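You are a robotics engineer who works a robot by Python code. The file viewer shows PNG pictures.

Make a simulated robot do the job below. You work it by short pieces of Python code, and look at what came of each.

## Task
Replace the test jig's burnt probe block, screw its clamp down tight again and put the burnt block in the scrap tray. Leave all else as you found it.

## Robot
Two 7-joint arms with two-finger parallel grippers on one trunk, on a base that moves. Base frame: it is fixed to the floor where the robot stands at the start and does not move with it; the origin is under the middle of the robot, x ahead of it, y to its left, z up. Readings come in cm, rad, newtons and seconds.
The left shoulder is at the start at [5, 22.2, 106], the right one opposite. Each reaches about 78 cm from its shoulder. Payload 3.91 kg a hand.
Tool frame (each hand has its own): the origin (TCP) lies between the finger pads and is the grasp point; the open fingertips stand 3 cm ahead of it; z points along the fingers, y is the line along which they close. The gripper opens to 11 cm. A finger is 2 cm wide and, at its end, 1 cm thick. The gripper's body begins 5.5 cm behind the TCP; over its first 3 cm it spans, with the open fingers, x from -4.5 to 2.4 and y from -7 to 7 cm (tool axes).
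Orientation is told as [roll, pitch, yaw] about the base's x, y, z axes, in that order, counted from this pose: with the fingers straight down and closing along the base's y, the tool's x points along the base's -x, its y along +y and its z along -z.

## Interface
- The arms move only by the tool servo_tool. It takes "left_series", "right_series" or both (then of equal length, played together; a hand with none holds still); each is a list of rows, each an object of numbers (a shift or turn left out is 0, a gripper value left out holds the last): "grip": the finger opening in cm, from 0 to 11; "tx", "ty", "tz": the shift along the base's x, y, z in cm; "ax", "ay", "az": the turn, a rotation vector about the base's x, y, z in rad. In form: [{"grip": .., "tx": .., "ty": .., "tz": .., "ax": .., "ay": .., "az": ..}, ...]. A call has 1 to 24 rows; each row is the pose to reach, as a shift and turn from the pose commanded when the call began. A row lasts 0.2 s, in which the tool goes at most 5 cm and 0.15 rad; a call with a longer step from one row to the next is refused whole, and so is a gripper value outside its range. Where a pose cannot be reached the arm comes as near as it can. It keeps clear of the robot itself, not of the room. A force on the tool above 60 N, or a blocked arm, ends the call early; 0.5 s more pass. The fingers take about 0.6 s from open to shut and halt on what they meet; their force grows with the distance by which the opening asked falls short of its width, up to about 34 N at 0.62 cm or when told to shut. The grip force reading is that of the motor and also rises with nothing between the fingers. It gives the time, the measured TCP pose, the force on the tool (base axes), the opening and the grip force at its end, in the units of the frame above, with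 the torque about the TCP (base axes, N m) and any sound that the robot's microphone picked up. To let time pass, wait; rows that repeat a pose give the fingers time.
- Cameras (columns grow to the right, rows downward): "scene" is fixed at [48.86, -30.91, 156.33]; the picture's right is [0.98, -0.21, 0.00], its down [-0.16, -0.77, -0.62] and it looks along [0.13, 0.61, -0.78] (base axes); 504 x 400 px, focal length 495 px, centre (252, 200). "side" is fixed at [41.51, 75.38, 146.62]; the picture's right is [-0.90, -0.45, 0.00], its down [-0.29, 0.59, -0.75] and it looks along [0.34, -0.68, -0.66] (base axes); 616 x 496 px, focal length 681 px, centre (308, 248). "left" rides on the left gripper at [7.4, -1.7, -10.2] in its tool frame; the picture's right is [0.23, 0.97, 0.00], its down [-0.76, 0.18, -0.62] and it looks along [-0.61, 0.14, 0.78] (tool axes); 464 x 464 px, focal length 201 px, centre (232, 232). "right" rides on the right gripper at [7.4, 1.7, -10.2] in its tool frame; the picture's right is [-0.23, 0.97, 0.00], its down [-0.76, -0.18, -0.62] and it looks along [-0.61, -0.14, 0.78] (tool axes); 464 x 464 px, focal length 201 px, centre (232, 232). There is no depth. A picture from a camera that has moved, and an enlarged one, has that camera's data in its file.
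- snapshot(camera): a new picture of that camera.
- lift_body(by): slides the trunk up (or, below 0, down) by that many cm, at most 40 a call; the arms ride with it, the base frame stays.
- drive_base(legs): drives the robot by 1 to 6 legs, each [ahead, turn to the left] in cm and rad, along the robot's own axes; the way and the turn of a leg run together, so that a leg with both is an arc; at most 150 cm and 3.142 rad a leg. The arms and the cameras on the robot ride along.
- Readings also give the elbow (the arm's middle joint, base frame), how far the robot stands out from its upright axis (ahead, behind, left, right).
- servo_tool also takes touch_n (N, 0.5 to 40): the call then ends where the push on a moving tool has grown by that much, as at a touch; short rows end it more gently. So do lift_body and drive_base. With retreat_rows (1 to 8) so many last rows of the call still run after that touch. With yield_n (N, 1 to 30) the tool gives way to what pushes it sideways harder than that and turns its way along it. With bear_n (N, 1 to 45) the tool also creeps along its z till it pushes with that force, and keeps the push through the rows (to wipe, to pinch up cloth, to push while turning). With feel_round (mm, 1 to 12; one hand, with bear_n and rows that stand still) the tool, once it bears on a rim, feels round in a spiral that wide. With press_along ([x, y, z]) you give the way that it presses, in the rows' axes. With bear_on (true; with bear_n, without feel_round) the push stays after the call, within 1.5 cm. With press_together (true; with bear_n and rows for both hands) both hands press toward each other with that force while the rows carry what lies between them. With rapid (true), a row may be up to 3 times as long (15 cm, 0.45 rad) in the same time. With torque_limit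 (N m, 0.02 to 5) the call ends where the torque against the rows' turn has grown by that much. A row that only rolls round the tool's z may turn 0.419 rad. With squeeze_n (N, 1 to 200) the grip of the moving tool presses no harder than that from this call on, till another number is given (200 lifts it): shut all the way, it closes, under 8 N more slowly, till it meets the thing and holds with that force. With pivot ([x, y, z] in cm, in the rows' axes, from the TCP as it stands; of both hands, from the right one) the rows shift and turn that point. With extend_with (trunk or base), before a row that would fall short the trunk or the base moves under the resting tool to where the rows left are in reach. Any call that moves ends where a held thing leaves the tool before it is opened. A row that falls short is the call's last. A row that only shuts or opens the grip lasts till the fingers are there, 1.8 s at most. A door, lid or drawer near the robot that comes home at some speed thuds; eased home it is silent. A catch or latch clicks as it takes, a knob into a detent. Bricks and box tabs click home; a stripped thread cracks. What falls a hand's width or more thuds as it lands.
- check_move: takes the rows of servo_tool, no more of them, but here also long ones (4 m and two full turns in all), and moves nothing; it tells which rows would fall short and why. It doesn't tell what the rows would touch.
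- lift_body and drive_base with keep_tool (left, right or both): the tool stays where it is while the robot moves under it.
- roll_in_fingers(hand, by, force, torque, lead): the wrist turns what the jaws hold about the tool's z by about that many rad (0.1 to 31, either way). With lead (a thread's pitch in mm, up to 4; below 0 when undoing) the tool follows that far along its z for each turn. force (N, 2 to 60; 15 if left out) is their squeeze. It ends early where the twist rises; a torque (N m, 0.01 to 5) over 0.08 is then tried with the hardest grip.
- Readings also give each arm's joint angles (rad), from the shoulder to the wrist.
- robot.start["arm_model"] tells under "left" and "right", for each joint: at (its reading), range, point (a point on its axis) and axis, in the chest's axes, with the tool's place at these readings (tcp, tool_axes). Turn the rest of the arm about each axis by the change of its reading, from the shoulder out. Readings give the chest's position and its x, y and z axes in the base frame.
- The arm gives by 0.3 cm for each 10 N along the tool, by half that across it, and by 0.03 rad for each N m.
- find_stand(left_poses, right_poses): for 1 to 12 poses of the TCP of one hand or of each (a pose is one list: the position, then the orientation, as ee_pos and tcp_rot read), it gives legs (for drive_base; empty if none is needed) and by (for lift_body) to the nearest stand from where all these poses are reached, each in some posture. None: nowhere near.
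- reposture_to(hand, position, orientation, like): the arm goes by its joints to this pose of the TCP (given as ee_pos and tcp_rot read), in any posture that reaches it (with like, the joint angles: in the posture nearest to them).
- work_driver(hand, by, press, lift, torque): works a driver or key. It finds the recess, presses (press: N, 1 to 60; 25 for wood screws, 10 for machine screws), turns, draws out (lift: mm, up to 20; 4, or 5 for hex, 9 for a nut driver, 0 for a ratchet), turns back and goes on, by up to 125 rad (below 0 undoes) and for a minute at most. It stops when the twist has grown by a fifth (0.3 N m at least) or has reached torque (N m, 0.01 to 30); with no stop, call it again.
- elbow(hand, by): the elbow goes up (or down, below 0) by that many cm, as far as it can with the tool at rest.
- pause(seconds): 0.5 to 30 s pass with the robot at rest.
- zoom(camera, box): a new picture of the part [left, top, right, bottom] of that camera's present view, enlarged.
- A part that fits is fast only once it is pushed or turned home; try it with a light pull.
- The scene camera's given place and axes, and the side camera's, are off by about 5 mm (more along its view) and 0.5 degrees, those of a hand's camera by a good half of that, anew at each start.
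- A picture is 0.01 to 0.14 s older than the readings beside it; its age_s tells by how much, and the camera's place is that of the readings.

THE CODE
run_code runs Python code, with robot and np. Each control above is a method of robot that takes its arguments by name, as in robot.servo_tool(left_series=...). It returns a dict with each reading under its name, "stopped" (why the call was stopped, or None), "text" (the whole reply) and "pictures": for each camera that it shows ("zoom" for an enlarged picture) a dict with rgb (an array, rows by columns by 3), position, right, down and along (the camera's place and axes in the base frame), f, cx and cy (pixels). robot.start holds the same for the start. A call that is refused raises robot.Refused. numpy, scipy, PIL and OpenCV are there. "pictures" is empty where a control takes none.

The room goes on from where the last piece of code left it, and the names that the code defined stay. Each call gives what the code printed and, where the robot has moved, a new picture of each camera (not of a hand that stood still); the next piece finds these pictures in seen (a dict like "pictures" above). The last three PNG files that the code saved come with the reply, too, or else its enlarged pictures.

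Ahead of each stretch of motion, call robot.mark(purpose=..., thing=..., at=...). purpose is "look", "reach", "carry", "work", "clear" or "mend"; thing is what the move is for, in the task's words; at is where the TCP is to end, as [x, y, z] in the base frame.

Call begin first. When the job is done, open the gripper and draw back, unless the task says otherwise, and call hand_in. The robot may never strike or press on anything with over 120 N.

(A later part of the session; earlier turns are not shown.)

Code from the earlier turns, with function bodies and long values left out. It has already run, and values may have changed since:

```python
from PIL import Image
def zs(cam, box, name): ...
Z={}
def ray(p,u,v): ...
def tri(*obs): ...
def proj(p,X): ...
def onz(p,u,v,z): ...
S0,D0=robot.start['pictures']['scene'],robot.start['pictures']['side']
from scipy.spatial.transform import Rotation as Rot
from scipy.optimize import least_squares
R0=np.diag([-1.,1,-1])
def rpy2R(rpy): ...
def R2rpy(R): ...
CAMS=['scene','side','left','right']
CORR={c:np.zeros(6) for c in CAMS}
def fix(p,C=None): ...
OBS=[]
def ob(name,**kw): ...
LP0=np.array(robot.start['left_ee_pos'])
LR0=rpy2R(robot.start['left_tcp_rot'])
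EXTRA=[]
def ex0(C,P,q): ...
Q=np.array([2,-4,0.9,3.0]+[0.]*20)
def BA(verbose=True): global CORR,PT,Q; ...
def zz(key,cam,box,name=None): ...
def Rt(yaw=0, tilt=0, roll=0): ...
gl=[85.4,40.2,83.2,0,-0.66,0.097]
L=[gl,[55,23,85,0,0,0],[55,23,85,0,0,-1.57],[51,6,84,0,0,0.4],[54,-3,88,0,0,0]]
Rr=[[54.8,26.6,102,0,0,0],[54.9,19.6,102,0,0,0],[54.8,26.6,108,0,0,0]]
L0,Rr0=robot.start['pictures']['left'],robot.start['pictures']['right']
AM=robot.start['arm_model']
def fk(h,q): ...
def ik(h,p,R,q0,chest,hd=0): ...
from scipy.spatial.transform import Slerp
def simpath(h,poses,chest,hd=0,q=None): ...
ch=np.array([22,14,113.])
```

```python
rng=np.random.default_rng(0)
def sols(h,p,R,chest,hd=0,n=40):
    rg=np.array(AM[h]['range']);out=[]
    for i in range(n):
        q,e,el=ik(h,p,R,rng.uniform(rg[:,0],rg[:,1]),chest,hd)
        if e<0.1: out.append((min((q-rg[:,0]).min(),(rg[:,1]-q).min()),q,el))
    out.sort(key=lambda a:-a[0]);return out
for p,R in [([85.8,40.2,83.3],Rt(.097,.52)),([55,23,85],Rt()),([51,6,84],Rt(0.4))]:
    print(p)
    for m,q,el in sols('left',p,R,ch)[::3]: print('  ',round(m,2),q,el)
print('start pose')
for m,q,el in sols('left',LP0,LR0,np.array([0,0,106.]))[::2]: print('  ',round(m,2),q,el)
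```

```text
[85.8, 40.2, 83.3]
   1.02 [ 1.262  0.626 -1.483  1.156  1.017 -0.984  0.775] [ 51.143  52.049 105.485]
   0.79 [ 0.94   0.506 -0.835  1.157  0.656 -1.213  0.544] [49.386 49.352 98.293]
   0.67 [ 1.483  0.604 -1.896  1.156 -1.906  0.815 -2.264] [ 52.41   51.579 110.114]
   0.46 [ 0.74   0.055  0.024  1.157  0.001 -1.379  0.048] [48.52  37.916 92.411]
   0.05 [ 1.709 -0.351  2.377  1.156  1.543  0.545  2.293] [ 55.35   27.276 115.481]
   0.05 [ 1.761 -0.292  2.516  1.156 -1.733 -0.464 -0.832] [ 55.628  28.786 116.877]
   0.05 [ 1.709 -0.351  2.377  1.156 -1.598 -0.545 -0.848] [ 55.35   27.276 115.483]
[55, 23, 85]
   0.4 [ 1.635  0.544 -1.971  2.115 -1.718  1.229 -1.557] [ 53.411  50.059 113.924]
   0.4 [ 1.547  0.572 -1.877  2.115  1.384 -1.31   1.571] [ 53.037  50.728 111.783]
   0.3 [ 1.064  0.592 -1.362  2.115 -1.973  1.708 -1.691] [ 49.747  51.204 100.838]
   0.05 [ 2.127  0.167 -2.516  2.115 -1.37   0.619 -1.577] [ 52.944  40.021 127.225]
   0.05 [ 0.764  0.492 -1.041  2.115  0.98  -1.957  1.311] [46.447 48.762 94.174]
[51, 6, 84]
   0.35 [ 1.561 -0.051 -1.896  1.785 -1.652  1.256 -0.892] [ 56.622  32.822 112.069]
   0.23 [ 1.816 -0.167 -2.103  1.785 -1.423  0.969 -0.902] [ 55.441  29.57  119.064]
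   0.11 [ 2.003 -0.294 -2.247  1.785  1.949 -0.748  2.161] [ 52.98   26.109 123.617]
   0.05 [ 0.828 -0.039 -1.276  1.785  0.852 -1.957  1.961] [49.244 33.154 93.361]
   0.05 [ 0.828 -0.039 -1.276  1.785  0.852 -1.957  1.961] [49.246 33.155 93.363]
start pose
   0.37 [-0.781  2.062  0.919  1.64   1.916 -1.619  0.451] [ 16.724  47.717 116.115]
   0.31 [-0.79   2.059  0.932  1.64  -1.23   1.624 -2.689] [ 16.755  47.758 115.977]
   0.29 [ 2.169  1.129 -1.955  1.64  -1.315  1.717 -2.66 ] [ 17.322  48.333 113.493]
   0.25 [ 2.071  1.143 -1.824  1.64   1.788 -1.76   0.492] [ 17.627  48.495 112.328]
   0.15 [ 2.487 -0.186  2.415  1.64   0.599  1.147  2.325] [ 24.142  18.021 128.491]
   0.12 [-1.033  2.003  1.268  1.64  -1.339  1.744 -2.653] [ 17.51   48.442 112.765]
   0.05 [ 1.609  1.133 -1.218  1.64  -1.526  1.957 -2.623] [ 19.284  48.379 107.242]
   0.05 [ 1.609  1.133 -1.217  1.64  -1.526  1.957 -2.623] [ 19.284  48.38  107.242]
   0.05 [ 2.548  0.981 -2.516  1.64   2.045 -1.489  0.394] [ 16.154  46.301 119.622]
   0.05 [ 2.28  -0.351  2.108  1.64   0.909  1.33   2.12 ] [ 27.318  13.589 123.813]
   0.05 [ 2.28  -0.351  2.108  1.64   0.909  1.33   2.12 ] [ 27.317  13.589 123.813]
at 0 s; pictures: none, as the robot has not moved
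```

```python
import cv2
from scipy.ndimage import map_coordinates
def projN(p,X):
    d=np.asarray(X,float)-p['position'];z=d@p['along']
    return np.stack([p['cx']+p['f']*(d@p['right'])/z,p['cy']+p['f']*(d@p['down'])/z],-1)
def ortho(pic,o,e1,e2,r1,r2,ppc=40,grid=1.0):
    p=fix(pic);a=np.arange(r1[0],r1[1],1/ppc);b=np.arange(r2[0],r2[1],1/ppc)
    X=np.array(o)+a[None,:,None]*np.array(e1)+b[:,None,None]*np.array(e2)
    uv=projN(p,X).astype(np.float32)-0.5
    im=cv2.remap(pic['rgb'],uv[...,0],uv[...,1],cv2.INTER_CUBIC)
    if grid:
        ov=im.copy()
        for g in np.arange(np.ceil(r1[0]/grid),r1[1]/grid): 
            x=int(round((g*grid-r1[0])*ppc));cv2.line(ov,(x,0),(x,im.shape[0]),(255,0,255) if g==0 else (255,255,0),1)
        for g in np.arange(np.ceil(r2[0]/grid),r2[1]/grid): 
            y=int(round((g*grid-r2[0])*ppc));cv2.line(ov,(0,y),(im.shape[1],y),(255,0,255) if g==0 else (255,255,0),1)
        im=cv2.addWeighted(im,0.6,ov,0.4,0)
    return im
root,_=tri((fix(Z['s_drv']),313,199),(fix(Z['d_drv']),294,261))
tip0=PT['dtip'].copy();u0=(root-tip0)/np.linalg.norm(root-tip0);print(root,u0)
ims=[]
for k in ['d_drv','s_drv']:
    v=np.cross(u0,root-Z[k]['position']);v/=np.linalg.norm(v)
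    ims.append(ortho(Z[k],tip0,u0,v,(-1,23),(-3,3),40))
Image.fromarray(np.vstack(ims)).save('a.png')
ch=np.array([22,14,112.])
qpre,e,el=ik('left',[77,39.3,93],Rt(.097,.52),np.array([1.35,0.65,-1.55,1.4,1.1,-1.0,0.8]),ch);print(qpre,e,el)
qs=np.array(AM['left']['at'])
for t in np.linspace(0,1,8):
    a,b,_,_=fk('left',qs+(qpre-qs)*t);print(a+ch,b[:,2])
simpath('left',[([85.8,40.2,83.3],Rt(.097,.52)),([60,30.4,98.8],Rt(-1.57,1.257)),([55,23,85],Rt()),([55,23,85],Rt(-1.57)),([55,23,85],Rt(0)),([55,23,85],Rt(1.57)),([51,6,84],Rt(2.0)),([54,-3,87],Rt(1.57))],ch,q=qpre)
simpath('right',[([60,24,102],Rt(0,0,0.785)),([55,27,102],Rt(-1.3)),([55,19.6,102],Rt(-1.3)),([58,-10,108],Rt(-1.3))],ch)
```

```text
[84.923 40.05  81.18 ] [0.995 0.091 0.049]
[ 1.47   0.906 -1.52   1.744  1.071 -1.255  1.007] 0.0003463789547956121 [ 46.832  58.423 110.104]
[ 65.43  50.96 105.11] [ 0.002  0.002 -1.   ]
[ 62.708  60.023 104.098] [ 0.089  0.036 -0.995]
[ 60.417  64.726 100.027] [ 0.138  0.019 -0.99 ]
[60.594 64.704 94.58 ] [ 0.172 -0.027 -0.985]
[63.572 60.627 90.11 ] [ 0.208 -0.068 -0.976]
[68.232 53.902 88.274] [ 0.261 -0.075 -0.963]
[73.038 46.253 89.432] [ 0.352 -0.034 -0.935]
[77.  39.3 93. ] [ 0.495  0.048 -0.868]
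left [85.8 40.2 83.3] [ 1.321  0.636 -1.557  1.174  1.066 -0.974  0.795] 0.0 [ 51.352  52.304 105.82 ]
left [60.  30.4 98.8] [ 0.864  1.265 -1.002  1.961  2.551 -0.955 -1.378] 0.0 [ 35.732  64.098 105.963]
left [55 23 85] [ 1.11   0.596 -1.378  2.126  1.209 -1.703  1.469] 0.0 [ 50.225  51.3   100.906]
left [55 23 85] [ 1.248  0.61  -1.524  2.126  1.273 -1.591 -0.063] 0.0 [ 51.254  51.631 103.991]
left [55 23 85] [ 1.104  0.595 -1.371  2.126  1.205 -1.708  1.467] 0.0 [ 50.171  51.274 100.76 ]
left [55 23 85] [ 0.887  0.535 -1.14   2.126  1.082 -1.889  2.952] 0.0 [48.088 49.83  95.876]
left [51  6 84] [ 0.292 -0.229 -0.897  1.745  0.109 -1.957  2.952] 7.03 [36.443 27.94  84.941]
left [54 -3 87] [ 0.893 -0.351 -1.147  1.376  0.748 -1.957  2.952] 6.53 [48.794 24.269 95.504]
right [ 60  24 102] [ 1.409  0.36  -1.277  1.864 -1.571  1.058 -1.681] 0.0 [ 55.254 -16.907 107.966]
right [ 55  27 102] [ 1.747 -0.156 -1.441  1.483 -1.406  1.687 -0.181] 0.0 [ 55.6    -1.631 117.349]
right [ 55.   19.6 102. ] [ 1.728  0.091 -1.423  1.756 -1.386  1.699 -0.153] 0.0 [ 56.408  -8.951 116.962]
right [ 58 -10 108] [ 1.746  1.015 -1.24   2.022 -1.26   1.954 -0.758] 0.0 [ 43.925 -32.513 115.663]
at 0 s; pictures: a.png
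```

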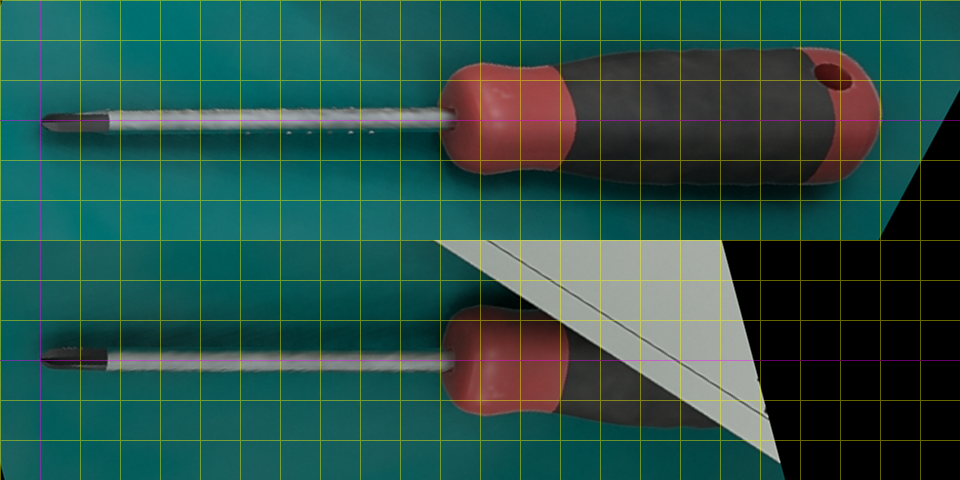

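```python
ST=dict(robot.start)
def upd(r,show=True):
    global ST
    ST={**ST,**r}
    if show: print(r['text'])
    return r
robot.mark(purpose='reach',thing='screwdriver',at=[85.8,40.2,83.3])
upd(robot.drive_base(legs=[[0,0.55],[26.4,0],[0,-0.55]]))
upd(robot.lift_body(by=6))
```

```text
clock: 5.2
left_ee_pos: [65.54, 51.1, 99.08]
left_tcp_rot: [0.002, -0.002, 0.008]
left_wrist_force: [-1.0, -0.3, 0.0]
left_torque: [-0.01, 0.0, 0.0]
left_finger_gap: 11.0
left_finger_force: 0.0
left_joint angles: [-0.576, 2.176, 0.592, 1.641, 2.061, -1.47, 0.386]
left_elbow: [38.21, 60.04, 119.97]
right_ee_pos: [56.58, 12.14, 101.85]
right_tcp_rot: [0.0, 0.001, 0.01]
right_wrist_force: [-0.8, 0.3, 0.5]
right_torque: [-0.01, 0.0, 0.02]
right_finger_gap: 11.01
right_finger_force: 0.1
right_joint angles: [1.834, 0.328, -1.347, 1.852, -1.239, 1.789, -1.553]
right_elbow: [54.91, -15.89, 113.94]
trunk travel left (down, up): [-30.2, 18.0]
robot x, y, heading: [22.53, 14.11, 0.01]
stands out: [47.9, 29.3, 53.2, 35.7]
chest position: [22.35, 13.84, 106.1]
chest axes: [[1.0, 0.0093, 0.0], [-0.0093, 1.0, 0.0], [0.0, 0.0, 1.0]]
clock: 6.5
left_ee_pos: [65.57, 51.26, 105.14]
left_tcp_rot: [0.002, 0.0, 0.008]
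left_wrist_force: [1.2, 0.0, 0.4]
left_torque: [-0.01, -0.01, 0.0]
left_finger_gap: 11.0
left_finger_force: 0.1
left_joint angles: [-0.576, 2.175, 0.59, 1.642, 2.061, -1.468, 0.386]
left_elbow: [38.15, 60.16, 126.12]
right_ee_pos: [56.55, 12.22, 107.74]
right_tcp_rot: [0.0, 0.001, 0.01]
right_wrist_force: [-0.3, 0.3, 1.4]
right_torque: [-0.01, -0.03, 0.0]
right_finger_gap: 11.01
right_finger_force: 0.1
right_joint angles: [1.833, 0.328, -1.349, 1.852, -1.239, 1.785, -1.553]
right_elbow: [55.43, -15.9, 119.78]
trunk travel left (down, up): [-36.2, 12.0]
robot x, y, heading: [22.53, 14.11, 0.01]
stands out: [47.9, 29.3, 53.2, 35.7]
chest position: [22.5, 13.92, 112.09]
chest axes: [[1.0, 0.0089, -0.0001], [-0.0089, 1.0, -0.0001], [0.0001, 0.0001, 1.0]]
at 7 s; pictures: scene, right, left, side
```

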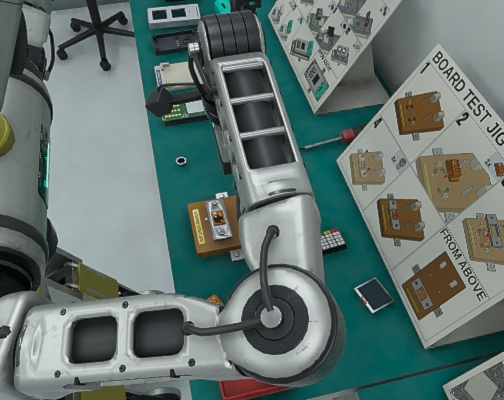

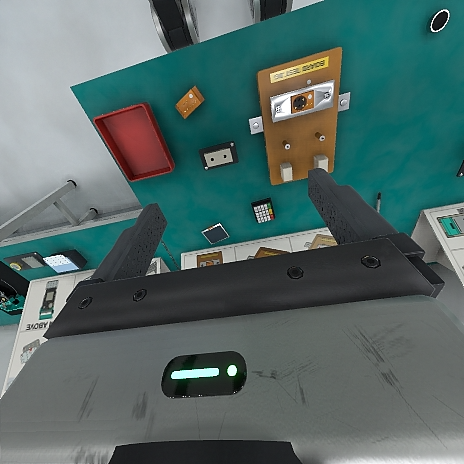

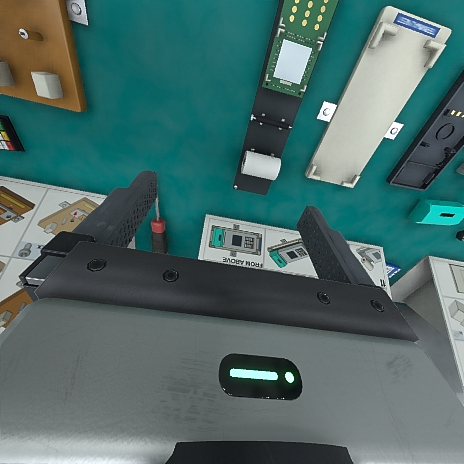

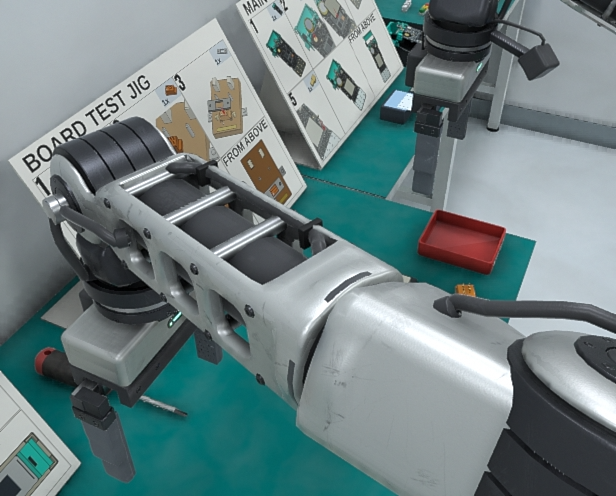

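```python
zz('r1','right',[262,48,352,138],'a.png');zz('r2','right',[165,80,260,175],'b.png');zz('l1','left',[0,0,120,120],'c.png')
for k in ['r1','r2','l1']:
    p=fix(Z[k]);print(k,{n:proj(p,X).round(1).tolist() for n,X in PT.items() if (0<proj(p,X)).all() and (proj(p,X)<464).all()})
```

```text
r1 {'bdot': [244.6, 236.7], 'boltL': [421.4, 268.8], 'cl_LF': [363.3, 289.1], 'cl_LN': [372.4, 147.7], 'cl_RF': [52.6, 371.1], 'cl_RN': [40.2, 242.4], 'dot': [240.0, 160.2], 'lab_LF': [338.5, 79.9], 'lab_LN': [341.5, 27.2], 'lab_RF': [43.2, 167.1], 'lab_RN': [38.7, 118.9], 'pinL': [313.0, 456.8], 'screwL': [336.2, 232.8], 'screwR': [82.1, 301.7]}
r2 {'boltR': [441.0, 213.6], 'h1': [289.7, 363.0], 'h2': [227.6, 378.4], 'ndot': [121.8, 65.0], 'riv': [324.3, 304.6]}
l1 {'boltL': [285.9, 25.0], 'pinL': [70.1, 119.8]}
at 7 s; pictures: a.png, b.png, c.png
```

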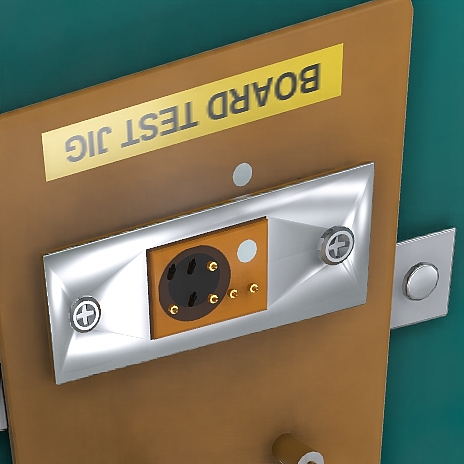

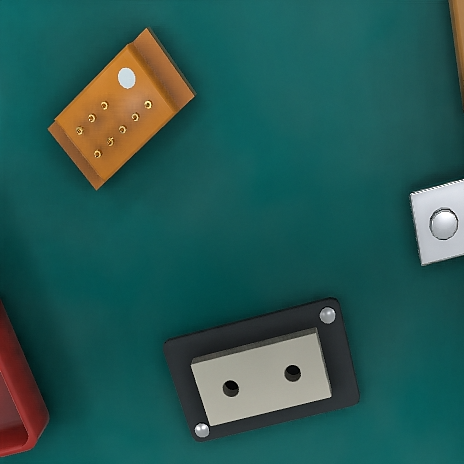

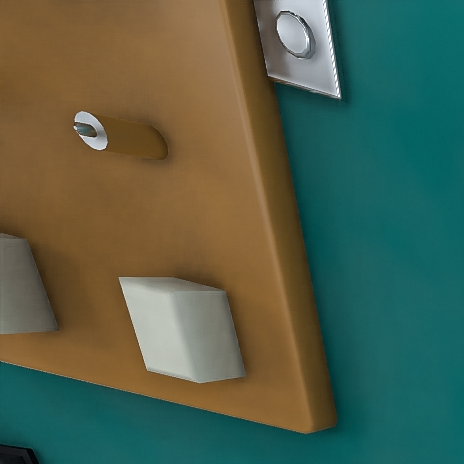

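```python
ob('bdot',r1=(247,250.5));ob('boltL',r1=(423,282),l1=(291.5,33));ob('cl_LF',r1=(365.5,302));ob('cl_LN',r1=(374,162.5));ob('cl_RF',r1=(55.5,384));ob('cl_RN',r1=(43,255.5))
ob('dot',r1=(242,174.5));ob('lab_LF',r1=(340.5,95));ob('lab_LN',r1=(343.5,42.5));ob('lab_RF',r1=(46,181));ob('lab_RN',r1=(41.5,133));ob('screwL',r1=(338,246));ob('screwR',r1=(85,315))
ob('boltR',r2=(444,224.5));ob('h1',r2=(292.5,373));ob('h2',r2=(231,388.5));ob('ndot',r2=(126.5,77.5));ob('riv',r2=(327.5,315));ob('pinL',l1=(77,127))
def grp(k):
    p=Z[k];return None if p['cam'] in('scene','side') else (p['cam'],)+tuple(np.round(p['position'],2))
NUI={}
def fix(p,C=None,N=None):
    c=(C or CORR)[p['cam']].copy()
    g=(p['cam'],)+tuple(np.round(p['position'],2));N=NUI if N is None else N
    if g in N: c=c+N[g]
    R=np.array([p['right'],p['down'],p['along']]).T
    R2=R@cv2.Rodrigues(c[3:])[0]
    return dict(position=np.array(p['position'])+R@c[:3],right=R2[:,0],down=R2[:,1],along=R2[:,2],f=p['f'],cx=p['cx'],cy=p['cy'])
SIGN=np.array([.04]*3+[.001]*3)
def BA(show=None):
    global CORR,PT,Q,NUI
    names=sorted({o[0] for o in OBS});ks=sorted({o[1] for o in OBS});G=sorted({grp(k) for k in ks}-{None})
    P0=[tri(*[(fix(Z[k]),*uv) for m,k,uv in OBS if m==n])[0] for n in names]
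    x0=np.concatenate([np.concatenate([CORR[c] for c in CAMS]),Q[:4],np.ravel(P0),np.zeros(6*len(G))]);o=28+3*len(names)
    by={k:([names.index(n) for n,kk,uv in OBS if kk==k],np.array([uv for n,kk,uv in OBS if kk==k])) for k in ks}
    def un(x): return {c:x[6*i:6*i+6] for i,c in enumerate(CAMS)},x[28:o].reshape(-1,3),x[24:28],{g:x[o+6*i:o+6*i+6] for i,g in enumerate(G)}
    def res(x):
        C,P,q,N=un(x);r=[((projN(fix(Z[k],C,N),P[by[k][0]])-by[k][1])/1.0).ravel() for k in ks]
        for c in CAMS:
            sc=1 if c in('scene','side') else 0.6
            r.append(C[c]/(np.array([.4,.4,.7,.007,.007,.007])*sc))
        for e in EXTRA: r.append(e(C,dict(zip(names,P)),q))
        for g in G: r.append(N[g]/SIGN)
        return np.concatenate(r)
    sol=least_squares(res,x0,x_scale='jac')
    CORR,P,Q,NUI=un(sol.x);PT=dict(zip(names,P))
    sd=np.sqrt(np.diag(np.linalg.inv(sol.jac.T@sol.jac)));SC,SP,_,_=un(sd)
    print('cost',round(sol.cost,1),'n',len(sol.fun)-len(x0))
    for c in CAMS: print(c,CORR[c][:3],np.degrees(CORR[c][3:]),SC[c][:3])
    for i,n in enumerate(names):
        if show is None or n in show: print(n,PT[n],SP[i])
    for n,k,uv in OBS:
        e=proj(fix(Z[k]),PT[n])-uv
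        if np.hypot(*e)>2.2: print('big',n,k,e)
BA()
print(NUI)
```

```text
cost 22.9 n 114
scene [ 0.444  0.405 -0.705] [0.325 0.349 0.315] [0.22  0.247 0.243]
side [ 0.116 -0.273 -0.174] [0.23  0.092 0.083] [0.162 0.215 0.189]
left [-0.063 -0.067 -0.14 ] [-0.004 -0.038 -0.031] [0.093 0.127 0.151]
right [-0.063  0.186 -0.192] [-0.25  -0.207  0.1  ] [0.113 0.136 0.15 ]
bdot [54.452 24.026 83.342] [0.07  0.089 0.165]
boltL [56.883 30.113 80.616] [0.073 0.092 0.168]
boltR [57.091 16.013 80.606] [0.084 0.101 0.175]
cl_LF [56.587 27.569 82.825] [0.071 0.09  0.166]
cl_LN [53.236 27.502 82.896] [0.068 0.087 0.164]
cl_RF [56.707 18.534 82.839] [0.078 0.096 0.17 ]
cl_RN [53.368 18.506 82.884] [0.075 0.094 0.168]
dblack [76.61  39.335 80.632] [0.113 0.122 0.193]
dot [52.843 24.398 81.554] [0.071 0.091 0.166]
dtip [74.942 39.135 80.548] [0.11  0.12  0.191]
h1 [60.69   9.746 81.032] [0.094 0.11  0.183]
h2 [60.728  7.335 81.029] [0.096 0.113 0.186]
lab_LF [51.645 26.981 81.602] [0.069 0.089 0.165]
lab_LN [50.544 26.986 81.596] [0.068 0.088 0.165]
lab_RF [51.766 18.955 81.556] [0.075 0.094 0.169]
lab_RN [50.666 18.943 81.572] [0.074 0.094 0.168]
mic [50.171 41.018 80.88 ] [0.077 0.112 0.192]
ndot [50.621  7.001 81.757] [0.087 0.106 0.177]
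pad1 [48.647 54.86  81.343] [0.086 0.193 0.248]
pad3 [48.592 58.054 81.347] [0.09  0.227 0.267]
pinL [60.45  25.822 84.406] [0.075 0.094 0.167]
pinR [60.542 20.379 84.453] [0.079 0.098 0.168]
riv [59.156 11.42  80.334] [0.091 0.106 0.179]
screwL [54.936 26.546 83.253] [0.069 0.088 0.164]
screwR [55.027 19.489 83.245] [0.075 0.094 0.167]
stBR [82.82  -7.696 80.642] [0.208 0.203 0.304]
stTL [ 97.239  34.655 106.465] [0.196 0.184 0.234]
stc [82.185 34.497 80.374] [0.126 0.13  0.199]
{('left', np.float64(36.07), np.float64(35.17), np.float64(109.44)): array([ 0.009, -0.012,  0.001,  0.   ,  0.   ,  0.   ]), ('left', np.float64(58.25), np.float64(49.44), np.float64(115.38)): array([-0.011,  0.01 , -0.002, -0.   , -0.   , -0.   ]), ('right', np.float64(26.5), np.float64(-0.26), np.float64(111.94)): array([ 0.001,  0.04 ,  0.003, -0.001, -0.   ,  0.001]), ('right', np.float64(49.17), np.float64(13.74), np.float64(117.99)): array([-0.003, -0.035, -0.005,  0.001,  0.   , -0.   ])}
at 7 s; pictures: none, as the robot has not moved
```

```python
root,_=tri((fix(Z['s_drv']),313,199),(fix(Z['d_drv']),294,261));tip0=PT['dtip'].copy();u0=(root-tip0)/np.linalg.norm(root-tip0)
Rg=Rt(0.092,0.52)
G0=tip0+12.1*u0;print(G0)
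Pg=G0-2.4*Rg[:,2];Ppre=Pg-13*Rg[:,2];print(Pg,Ppre)
ch=np.array(ST['chest position'])
qpre,e,el=ik('left',Ppre,Rg,np.array([1.55,0.8,-1.65,1.6,1.15,-1.15,1.0]),ch);print(qpre,e,el)
robot.mark(purpose='reach',thing='screwdriver',at=Pg.tolist())
upd(robot.reposture_to(hand='left',position=Ppre.tolist(),orientation=R2rpy(Rg).tolist(),like=qpre.tolist()))
```

```text
[86.977 40.235 81.147]
[85.79  40.125 83.23 ] [79.358 39.532 94.511]
[ 1.597  0.87  -1.643  1.657  1.161 -1.2    0.969] 5.310784615626443e-05 [ 48.218  57.599 112.496]
clock: 11.1
left_ee_pos: [79.44, 39.49, 94.6]
left_tcp_rot: [-0.003, -0.521, 0.095]
left_wrist_force: [0.3, 0.3, -1.2]
left_torque: [0.0, 0.0, -0.03]
left_finger_gap: 11.0
left_finger_force: 0.0
left_joint angles: [1.552, 0.855, -1.574, 1.642, 1.141, -1.227, 0.948]
left_elbow: [48.0, 57.3, 111.65]
right_ee_pos: [56.45, 12.2, 107.85]
right_tcp_rot: [0.0, 0.001, 0.01]
right_wrist_force: [0.6, -0.2, 0.5]
right_torque: [0.02, 0.0, -0.01]
right_finger_gap: 11.01
right_finger_force: 0.0
right_joint angles: [1.836, 0.328, -1.346, 1.85, -1.236, 1.789, -1.553]
right_elbow: [55.58, -15.54, 119.94]
trunk travel left (down, up): [-36.2, 12.0]
robot x, y, heading: [22.53, 14.11, 0.01]
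stands out: [60.0, 29.3, 49.6, 35.7]
chest position: [22.4, 13.79, 111.95]
chest axes: [[1.0, 0.0089, -0.0001], [-0.0089, 1.0, 0.0], [0.0001, 0.0, 1.0]]
at 11 s; pictures: scene, left, side
```

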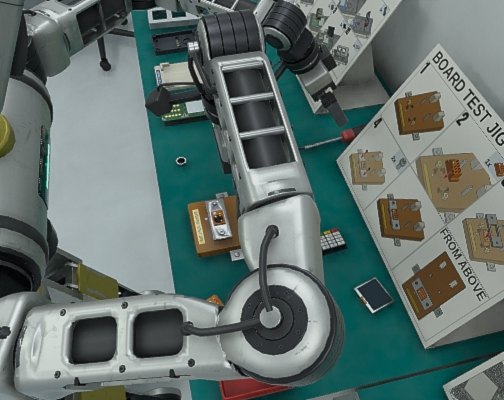

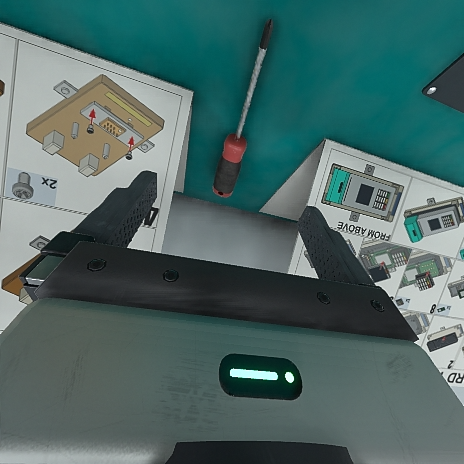

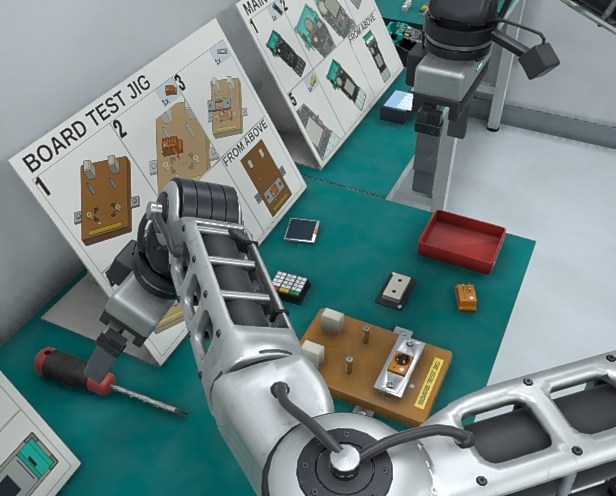

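```python
zz('l2','left',[215,5,305,95],'a.png');zz('l3','left',[170,80,295,205],'b.png');zz('d_nb','side',[415,257,518,340],'c.png')
def where(*ks):
    for k in ks:
        p=fix(Z[k]);h,w=Z[k]['rgb'].shape[:2];print(k,{n:proj(p,X).round(1).tolist() for n,X in PT.items() if (0<proj(p,X)).all() and (proj(p,X)<[w,h]).all()})
where('l2','l3','d_nb');print(proj(fix(Z['l3']),root),proj(fix(Z['l3']),tip0+19.5*u0))
```

```text
l2 {'dblack': [239.3, 229.6], 'dtip': [277.7, 77.6]}
l3 {'stc': [80.8, 49.7]}
d_nb {'ndot': [338.8, 244.1]}
[244.676 223.481] [196.796 398.13 ]
at 11 s; pictures: a.png, b.png, c.png
```

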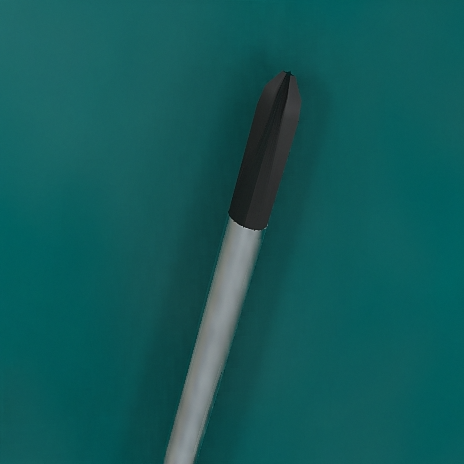

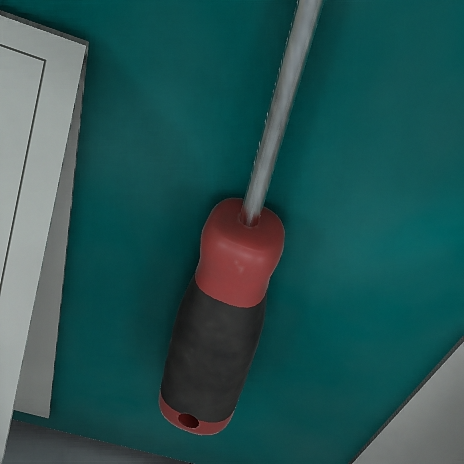

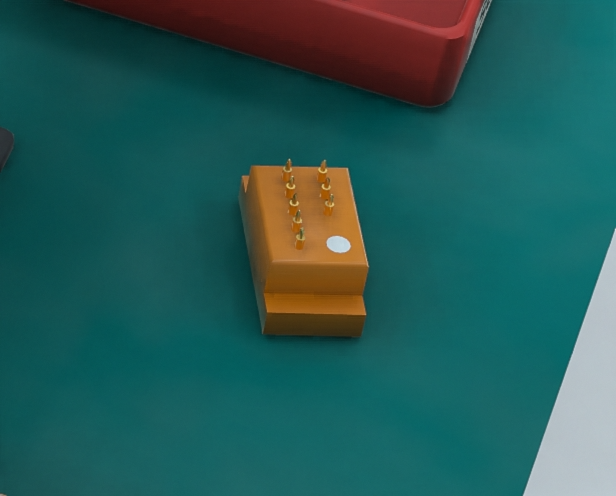

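```python
ob('dtip',l2=(288,72));ob('stc',l3=(88,45));ob('ndot',d_nb=(338.5,244.5));ob('droot',l3=(250,221),s_drv=(313,199),d_drv=(294,261))
BA(['dtip','droot','stc','screwL','screwR','ndot','dot','riv'])
CMD={h:(np.array(ST[h+'_ee_pos']),rpy2R(ST[h+'_tcp_rot'])) for h in ['left','right']}
CMD['left']=(Ppre.copy(),Rg.copy())
def pose(h): return np.array(ST[h+'_ee_pos']),rpy2R(ST[h+'_tcp_rot'])
def path(h,wps,step=3.5,astep=0.12,n=None,smooth=0):
    P=[CMD[h][0]]+[np.array(w[0],float) for w in wps];Rs=[CMD[h][1]]
    for w in wps: Rs.append(Rs[-1] if w[1] is None else w[1])
    T=[0]
    for i in range(len(wps)):
        st=wps[i][2] if len(wps[i])>2 else step
        T.append(T[-1]+max(1e-3,np.linalg.norm(P[i+1]-P[i])/st,Rot.from_matrix(Rs[i+1]@Rs[i].T).magnitude()/astep))
    n=n or max(1,int(np.ceil(T[-1])));sl=Slerp(T,Rot.from_matrix(Rs));P=np.array(P);ts=np.linspace(0,T[-1],n+1);ts[-1]=T[-1]
    X=np.array([[np.interp(t,T,P[:,j]) for j in range(3)] for t in ts])
    for _ in range(smooth): X[1:-1]=0.25*X[:-2]+0.5*X[1:-1]+0.25*X[2:]
    return [(X[i],sl(ts[i]).as_matrix()) for i in range(1,n+1)]
def rows(h,ps,grip=None):
    p0,Rc=CMD[h];out=[]
    for i,(p,R) in enumerate(ps):
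        t=p-p0;a=Rot.from_matrix(R@Rc.T).as_rotvec()
        r=dict(zip(['tx','ty','tz','ax','ay','az'],map(float,np.r_[t,a])))
        g=grip[i] if isinstance(grip,(list,np.ndarray)) else grip
        if g is not None: r['grip']=float(g)
        out.append(r)
    return out
def brief(r,hs):
    for h in hs: print(h,r[h+'_ee_pos'],r[h+'_tcp_rot'],'F',r[h+'_wrist_force'],'T',r[h+'_torque'],'gap',r[h+'_finger_gap'],r[h+'_finger_force'],'q',r[h+'_joint angles'],'el',r[h+'_elbow'],'cmd',CMD[h][0])
    std=('clock','left_','right_','trunk','robot x','stands','chest')
    print('stopped:',r['stopped'],[l for l in r['text'].split('\n') if not l.startswith(std) or 'mean' in l])
def run(left=None,right=None,gl=None,gr=None,check=False,**kw):
    a={}
    if left: a['left_series']=rows('left',left,gl)
    if right: a['right_series']=rows('right',right,gr)
    if check: print(robot.check_move(**a)['text']);return
    r=upd(robot.servo_tool(**a,**kw),False);hs=[]
    for h,ps in [('left',left),('right',right)]:
        if ps: CMD[h]=pose(h) if r['stopped'] else (ps[-1][0].copy(),ps[-1][1].copy());hs.append(h)
    brief(r,hs);return r
tip0=PT['dtip'].copy();root=PT['droot'].copy();u0=(root-tip0)/np.linalg.norm(root-tip0);print(u0)
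ims=[]
for k in ['d_drv','s_drv','l3']:
    v=np.cross(u0,root-Z[k]['position']);v/=np.linalg.norm(v)
    ims.append(ortho(Z[k],tip0,u0,v,(-1,23),(-3,3),40))
Image.fromarray(np.vstack(ims)).save('a.png')
G0=tip0+12.1*u0;Pg=G0-2.4*Rg[:,2];print(G0,Pg,Pg+3*Rg[:,2]+Rg[:,0])
print(tri((fix(Z['d_nb']),361,336),(fix(Z['l_c']),77,40),(fix(Z['r2']),149,27)))
run(left=path('left',[(Pg,Rg)],step=2.5),check=True)
```

```text
cost 25.4 n 123
scene [ 0.588  0.449 -0.565] [0.336 0.244 0.304] [0.204 0.241 0.203]
side [ 0.073 -0.338 -0.155] [ 0.094  0.086 -0.053] [0.143 0.194 0.138]
left [-0.094 -0.104 -0.073] [ 0.05   0.073 -0.038] [0.088 0.12  0.109]
right [-0.04   0.138 -0.087] [-0.205 -0.146  0.069] [0.109 0.118 0.127]
dot [52.826 24.445 81.457] [0.062 0.084 0.143]
droot [85.224 40.196 80.905] [0.123 0.103 0.156]
dtip [74.919 39.221 80.411] [0.098 0.095 0.155]
ndot [50.63   7.054 81.644] [0.073 0.098 0.154]
riv [59.156 11.483 80.215] [0.078 0.096 0.153]
screwL [54.919 26.595 83.153] [0.061 0.081 0.14 ]
screwR [55.019 19.54  83.142] [0.065 0.086 0.142]
stc [82.149 34.617 80.199] [0.114 0.099 0.154]
[0.994 0.094 0.048]
[86.952 40.359 80.987] [85.764 40.249 83.07 ] [86.384 40.307 79.97 ]
(array([49.606,  7.892, 79.859]), [0.06, 0.08, 0.02])
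every row is in reach
at 11 s; pictures: scene, side, a.png
```

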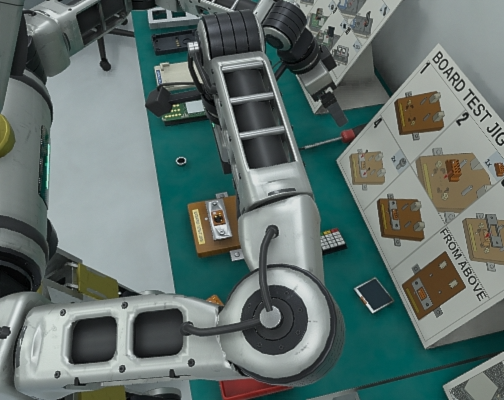

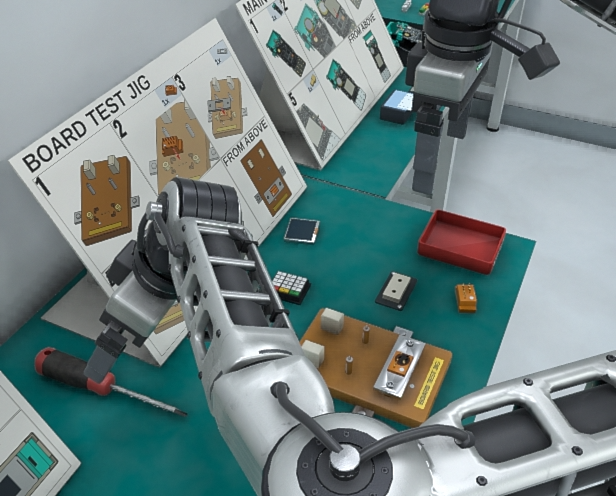

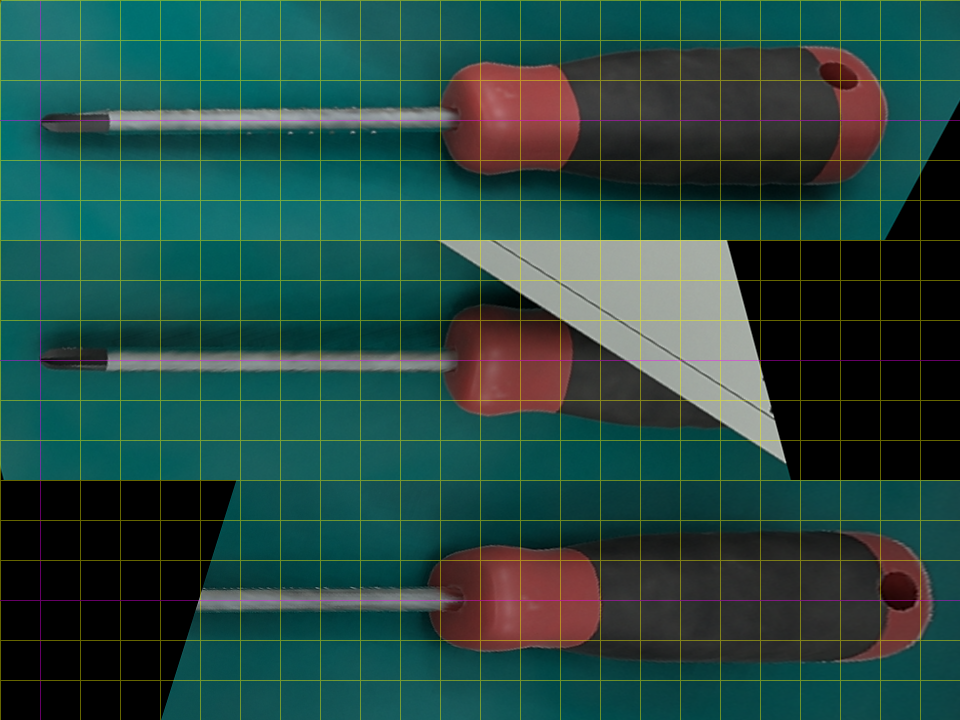

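```python
Rg=Rt(0.1,0.52);Pg=G0-2.4*Rg[:,2]+[0,0.02,0.25]
robot.mark(purpose='reach',thing='screwdriver',at=Pg.tolist())
ps=path('left',[(Pg-1.2*Rg[:,2],Rg)],step=2.5)
run(left=ps,gl=5.0)
r=run(left=path('left',[(Pg,Rg)],step=0.5),touch_n=4)
if not r['stopped']:
    run(left=[CMD['left']],gl=0)
    LG=pose('left')
```

```text
left [84.98, 40.26, 84.21] [-0.004, -0.514, 0.102] F [-0.4, 0.8, -0.4] T [-0.02, 0.0, 0.0] gap 5.04 0.0 q [1.377, 0.667, -1.627, 1.244, 1.098, -0.977, 0.838] el [50.78, 53.16, 107.26] cmd [85.172 40.2   84.362]
stopped: None ["left joints allow a turn about the tool's z of: [3.84, -2.269]"]
left [85.77, 40.22, 83.41] [-0.004, -0.514, 0.102] F [0.0, -0.1, 1.1] T [0.0, -0.03, -0.01] gap 5.04 0.0 q [1.358, 0.635, -1.623, 1.183, 1.101, -0.953, 0.815] el [51.7, 52.49, 106.73] cmd [85.765 40.26  83.32 ]
stopped: None ["left joints allow a turn about the tool's z of: [3.84, -2.269]"]
left [85.76, 40.22, 83.39] [-0.004, -0.514, 0.102] F [0.2, 0.4, -0.2] T [0.01, -0.02, -0.03] gap 2.66 33.1 q [1.358, 0.635, -1.623, 1.183, 1.101, -0.953, 0.815] el [51.83, 52.27, 106.48] cmd [85.765 40.26  83.32 ]
stopped: None ['left_mean force: [0.1, -0.06, -0.07]', 'right_mean force: [0.34, -0.1, 0.05]', "left joints allow a turn about the tool's z of: [3.84, -2.269]"]
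at 15 s; pictures: scene, left, side
```

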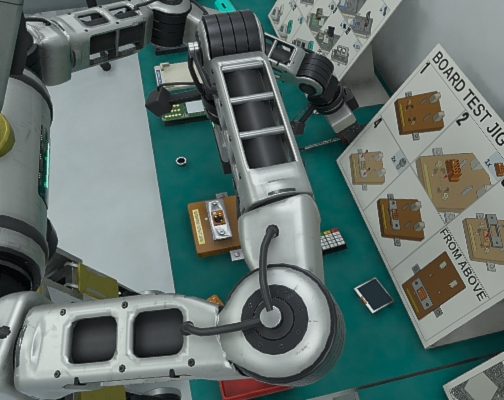

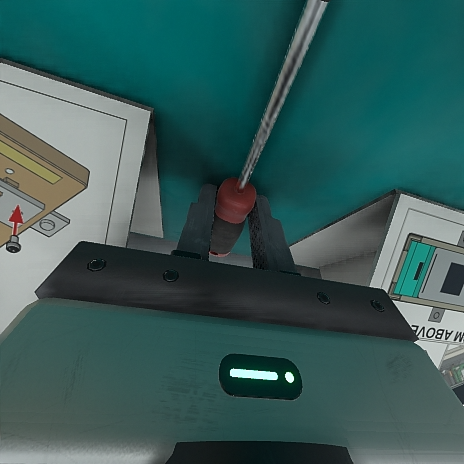

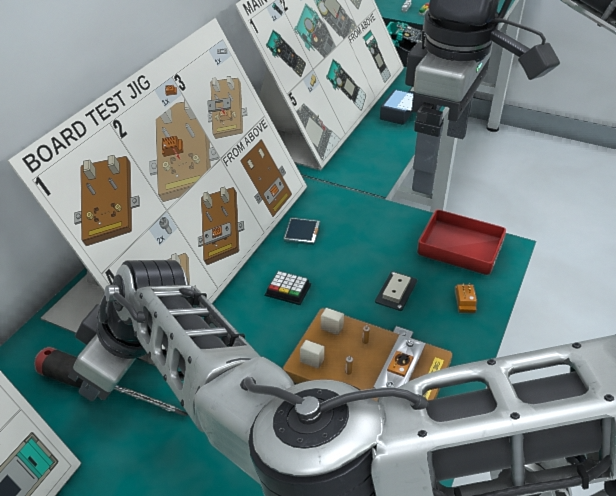

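```python
zz('lg0','left',[170,130,310,270])
tipL=LG[1].T@(tip0-LG[0]);uL=LG[1].T@u0;print(tipL,uL)
Rh=Rt(-np.pi/2,0.514+np.pi/4-0.048);uh=Rh@uL;Gh=np.array([60,29,98.]);Ph=Gh-Rh@(tipL+12.1*uL);print(Ph,uh)
Rrh=Rt(0,0,np.pi/4);print(Rrh[:,2])
pl=path('left',[(Pg+[-1.5,-0.1,4],Rg,2.0),([74,39,94],Rg),(Ph,Rh)],step=3.8,astep=0.125,smooth=1)
pr=path('right',[(Gh+15.5*uh,Rrh)],n=len(pl));print(len(pl))
run(left=pl,right=pr,check=True)
robot.mark(purpose='carry',thing='screwdriver',at=Ph.tolist())
run(left=pl,right=pr,gr=6.0)
```

```text
[10.944  0.099 -2.759] [-0.893 -0.006  0.45 ]
[59.972 31.503 98.972] [-0.006 -0.707  0.707]
[ 0.     0.707 -0.707]
20
every row is in reach
left [59.9, 31.54, 98.95] [0.01, -1.252, -1.583] F [0.8, 0.1, -0.5] T [0.01, 0.02, 0.05] gap 2.66 33.5 q [1.178, 1.325, -1.363, 1.955, 2.684, -0.944, -1.497] el [35.58, 64.62, 108.87] cmd [59.972 31.503 98.972]
right [59.94, 17.95, 108.86] [0.786, -0.001, 0.002] F [-0.2, 0.6, 0.6] T [0.02, -0.02, -0.05] gap 5.98 0.0 q [1.491, 0.524, -1.121, 1.946, -1.379, 1.196, -1.709] el [54.42, -21.41, 110.9] cmd [ 59.909  18.036 108.956]
stopped: None ["left joints allow a turn about the tool's z of: [1.571, -4.538]", "right joints allow a turn about the tool's z of: [6.109, -1.222]"]
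at 19 s; pictures: scene, right, left, side, 057_zoom.png
```

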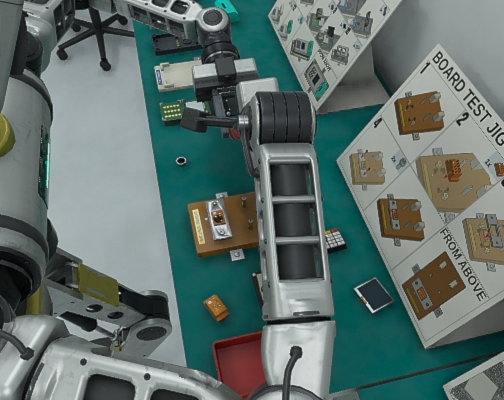

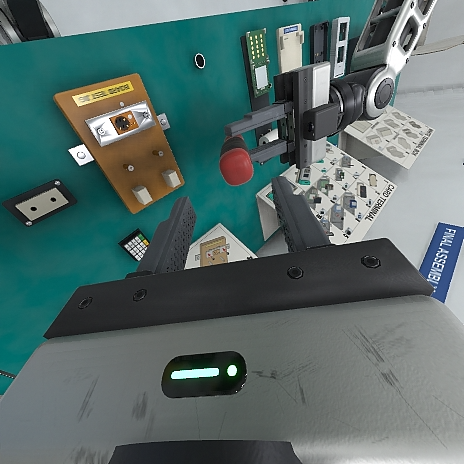

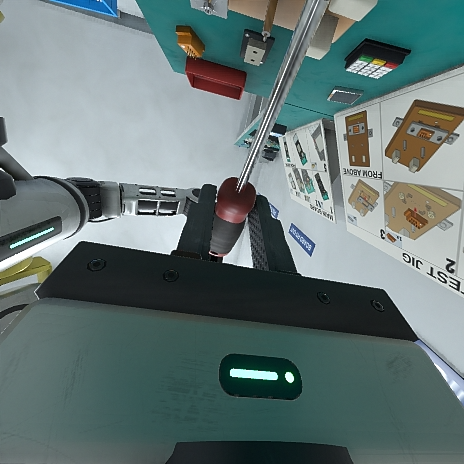

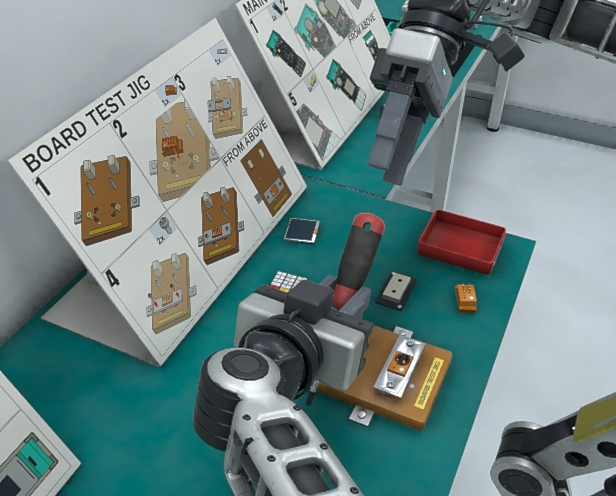

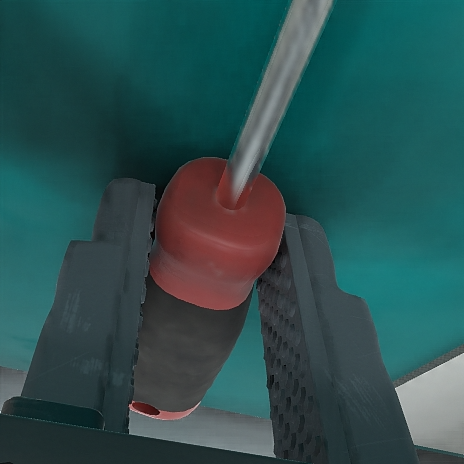

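```python
zz('r4','right',[197,115,277,195],'a.png');zz('d4','side',[305,205,425,320],'b.png');zz('l4','left',[170,130,310,270]);zz('l5','left',[200,0,400,200])
zz('r5','right',[65,70,175,180])
pL,RL=pose('left');t=pL+RL@tipL;u=RL@uL
ims=[]
for k in ['r4','d4','l4','l5']:
    v=np.cross(u,t-fix(Z[k])['position']);v/=np.linalg.norm(v);print(k,v)
    ims.append(ortho(Z[k],t,u,v,(-1,25),(-2.5,2.5),40))
Image.fromarray(np.vstack(ims)).save('c.png')
```

```text
r4 [0.189 0.693 0.695]
d4 [0.965 0.18  0.193]
l4 [0.976 0.148 0.162]
l5 [0.976 0.148 0.162]
at 19 s; pictures: a.png, b.png, c.png
```

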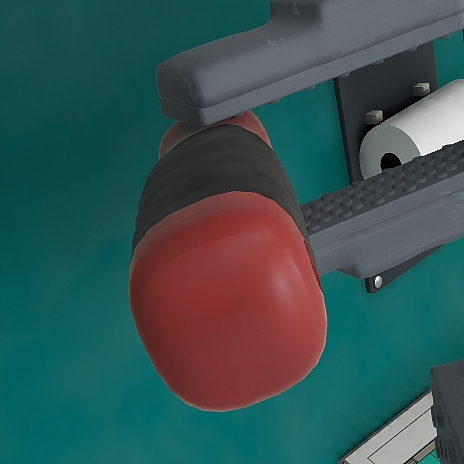

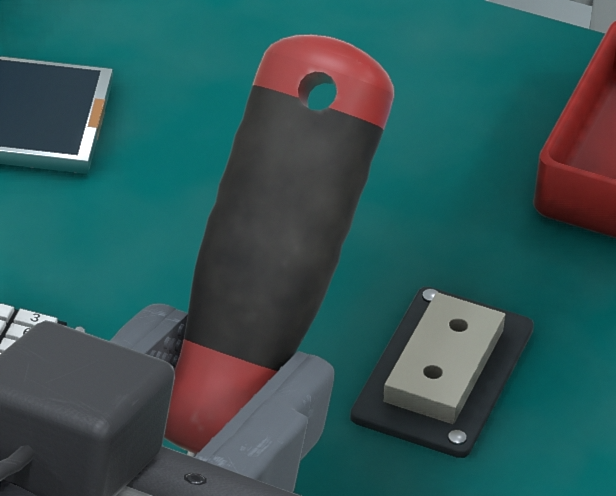

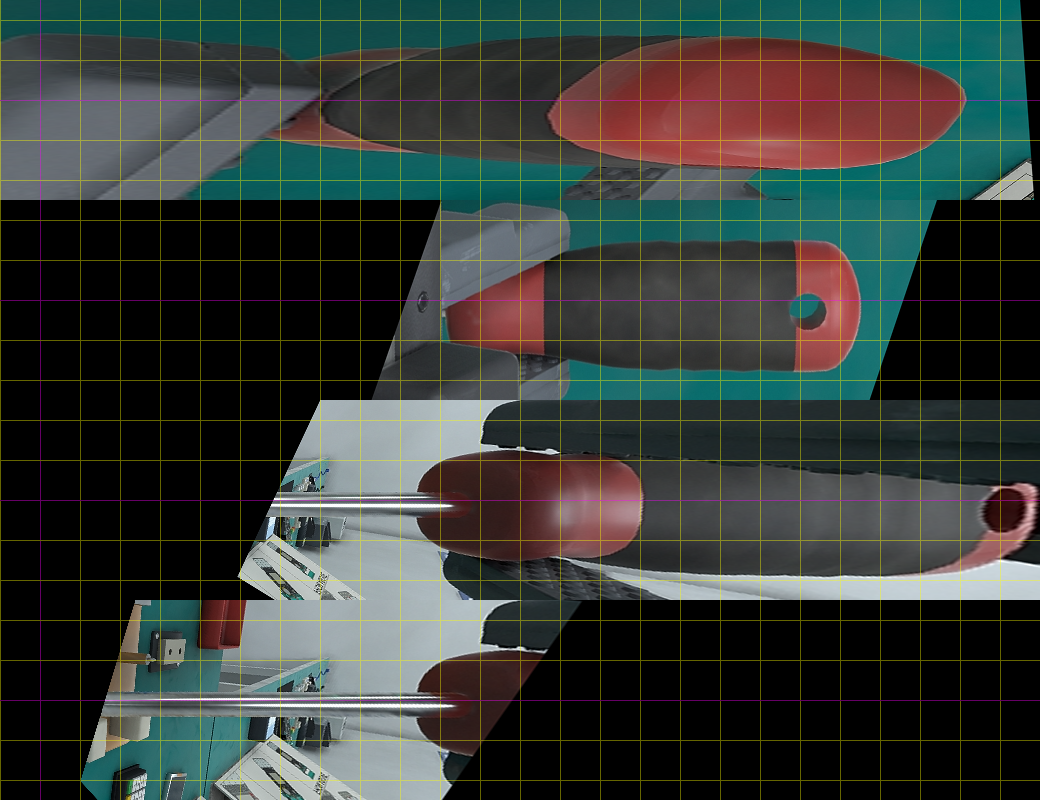

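```python
Prh=t+17.5*u+[0.12,0.02,0.02]
Rr2=Rot.align_vectors([-u],[Rrh[:,2]])[0].as_matrix()@Rrh@Rot.from_euler('z',-0.12).as_matrix();print(Prh,u)
robot.mark(purpose='reach',thing='screwdriver',at=Prh.tolist())
run(right=path('right',[(Prh+[0,0.04,0.05],Rr2)],step=2.0),gr=4.6)
zz('r6','right',[120,100,360,340],'a.png');zz('d6','side',[305,180,425,320],'b.png')
ims=[]
for k in ['r6','d6']:
    v=np.cross(u,t-fix(Z[k])['position']);v/=np.linalg.norm(v);print(k,v)
    ims.append(ortho(Z[k],t,u,v,(5,25),(-3.5,3.5),40))
Image.fromarray(np.vstack(ims)).save('c.png');print(pose('left')[0])
```

```text
[ 59.99   25.239 101.819] [-0.01  -0.707  0.707]
right [60.06, 25.19, 101.71] [0.779, -0.088, 0.079] F [0.1, -0.2, 0.0] T [0.02, -0.02, 0.01] gap 4.57 0.1 q [1.398, 0.326, -1.279, 1.861, -1.623, 1.059, -1.754] el [56.04, -15.91, 107.63] cmd [ 59.99   25.279 101.869]
stopped: None ["right joints allow a turn about the tool's z of: [4.712, -1.222]"]
r6 [0.1   0.703 0.704]
d6 [0.965 0.18  0.193]
[59.92 31.51 98.94]
at 21 s; pictures: scene, right, side, a.png, b.png, c.png
```

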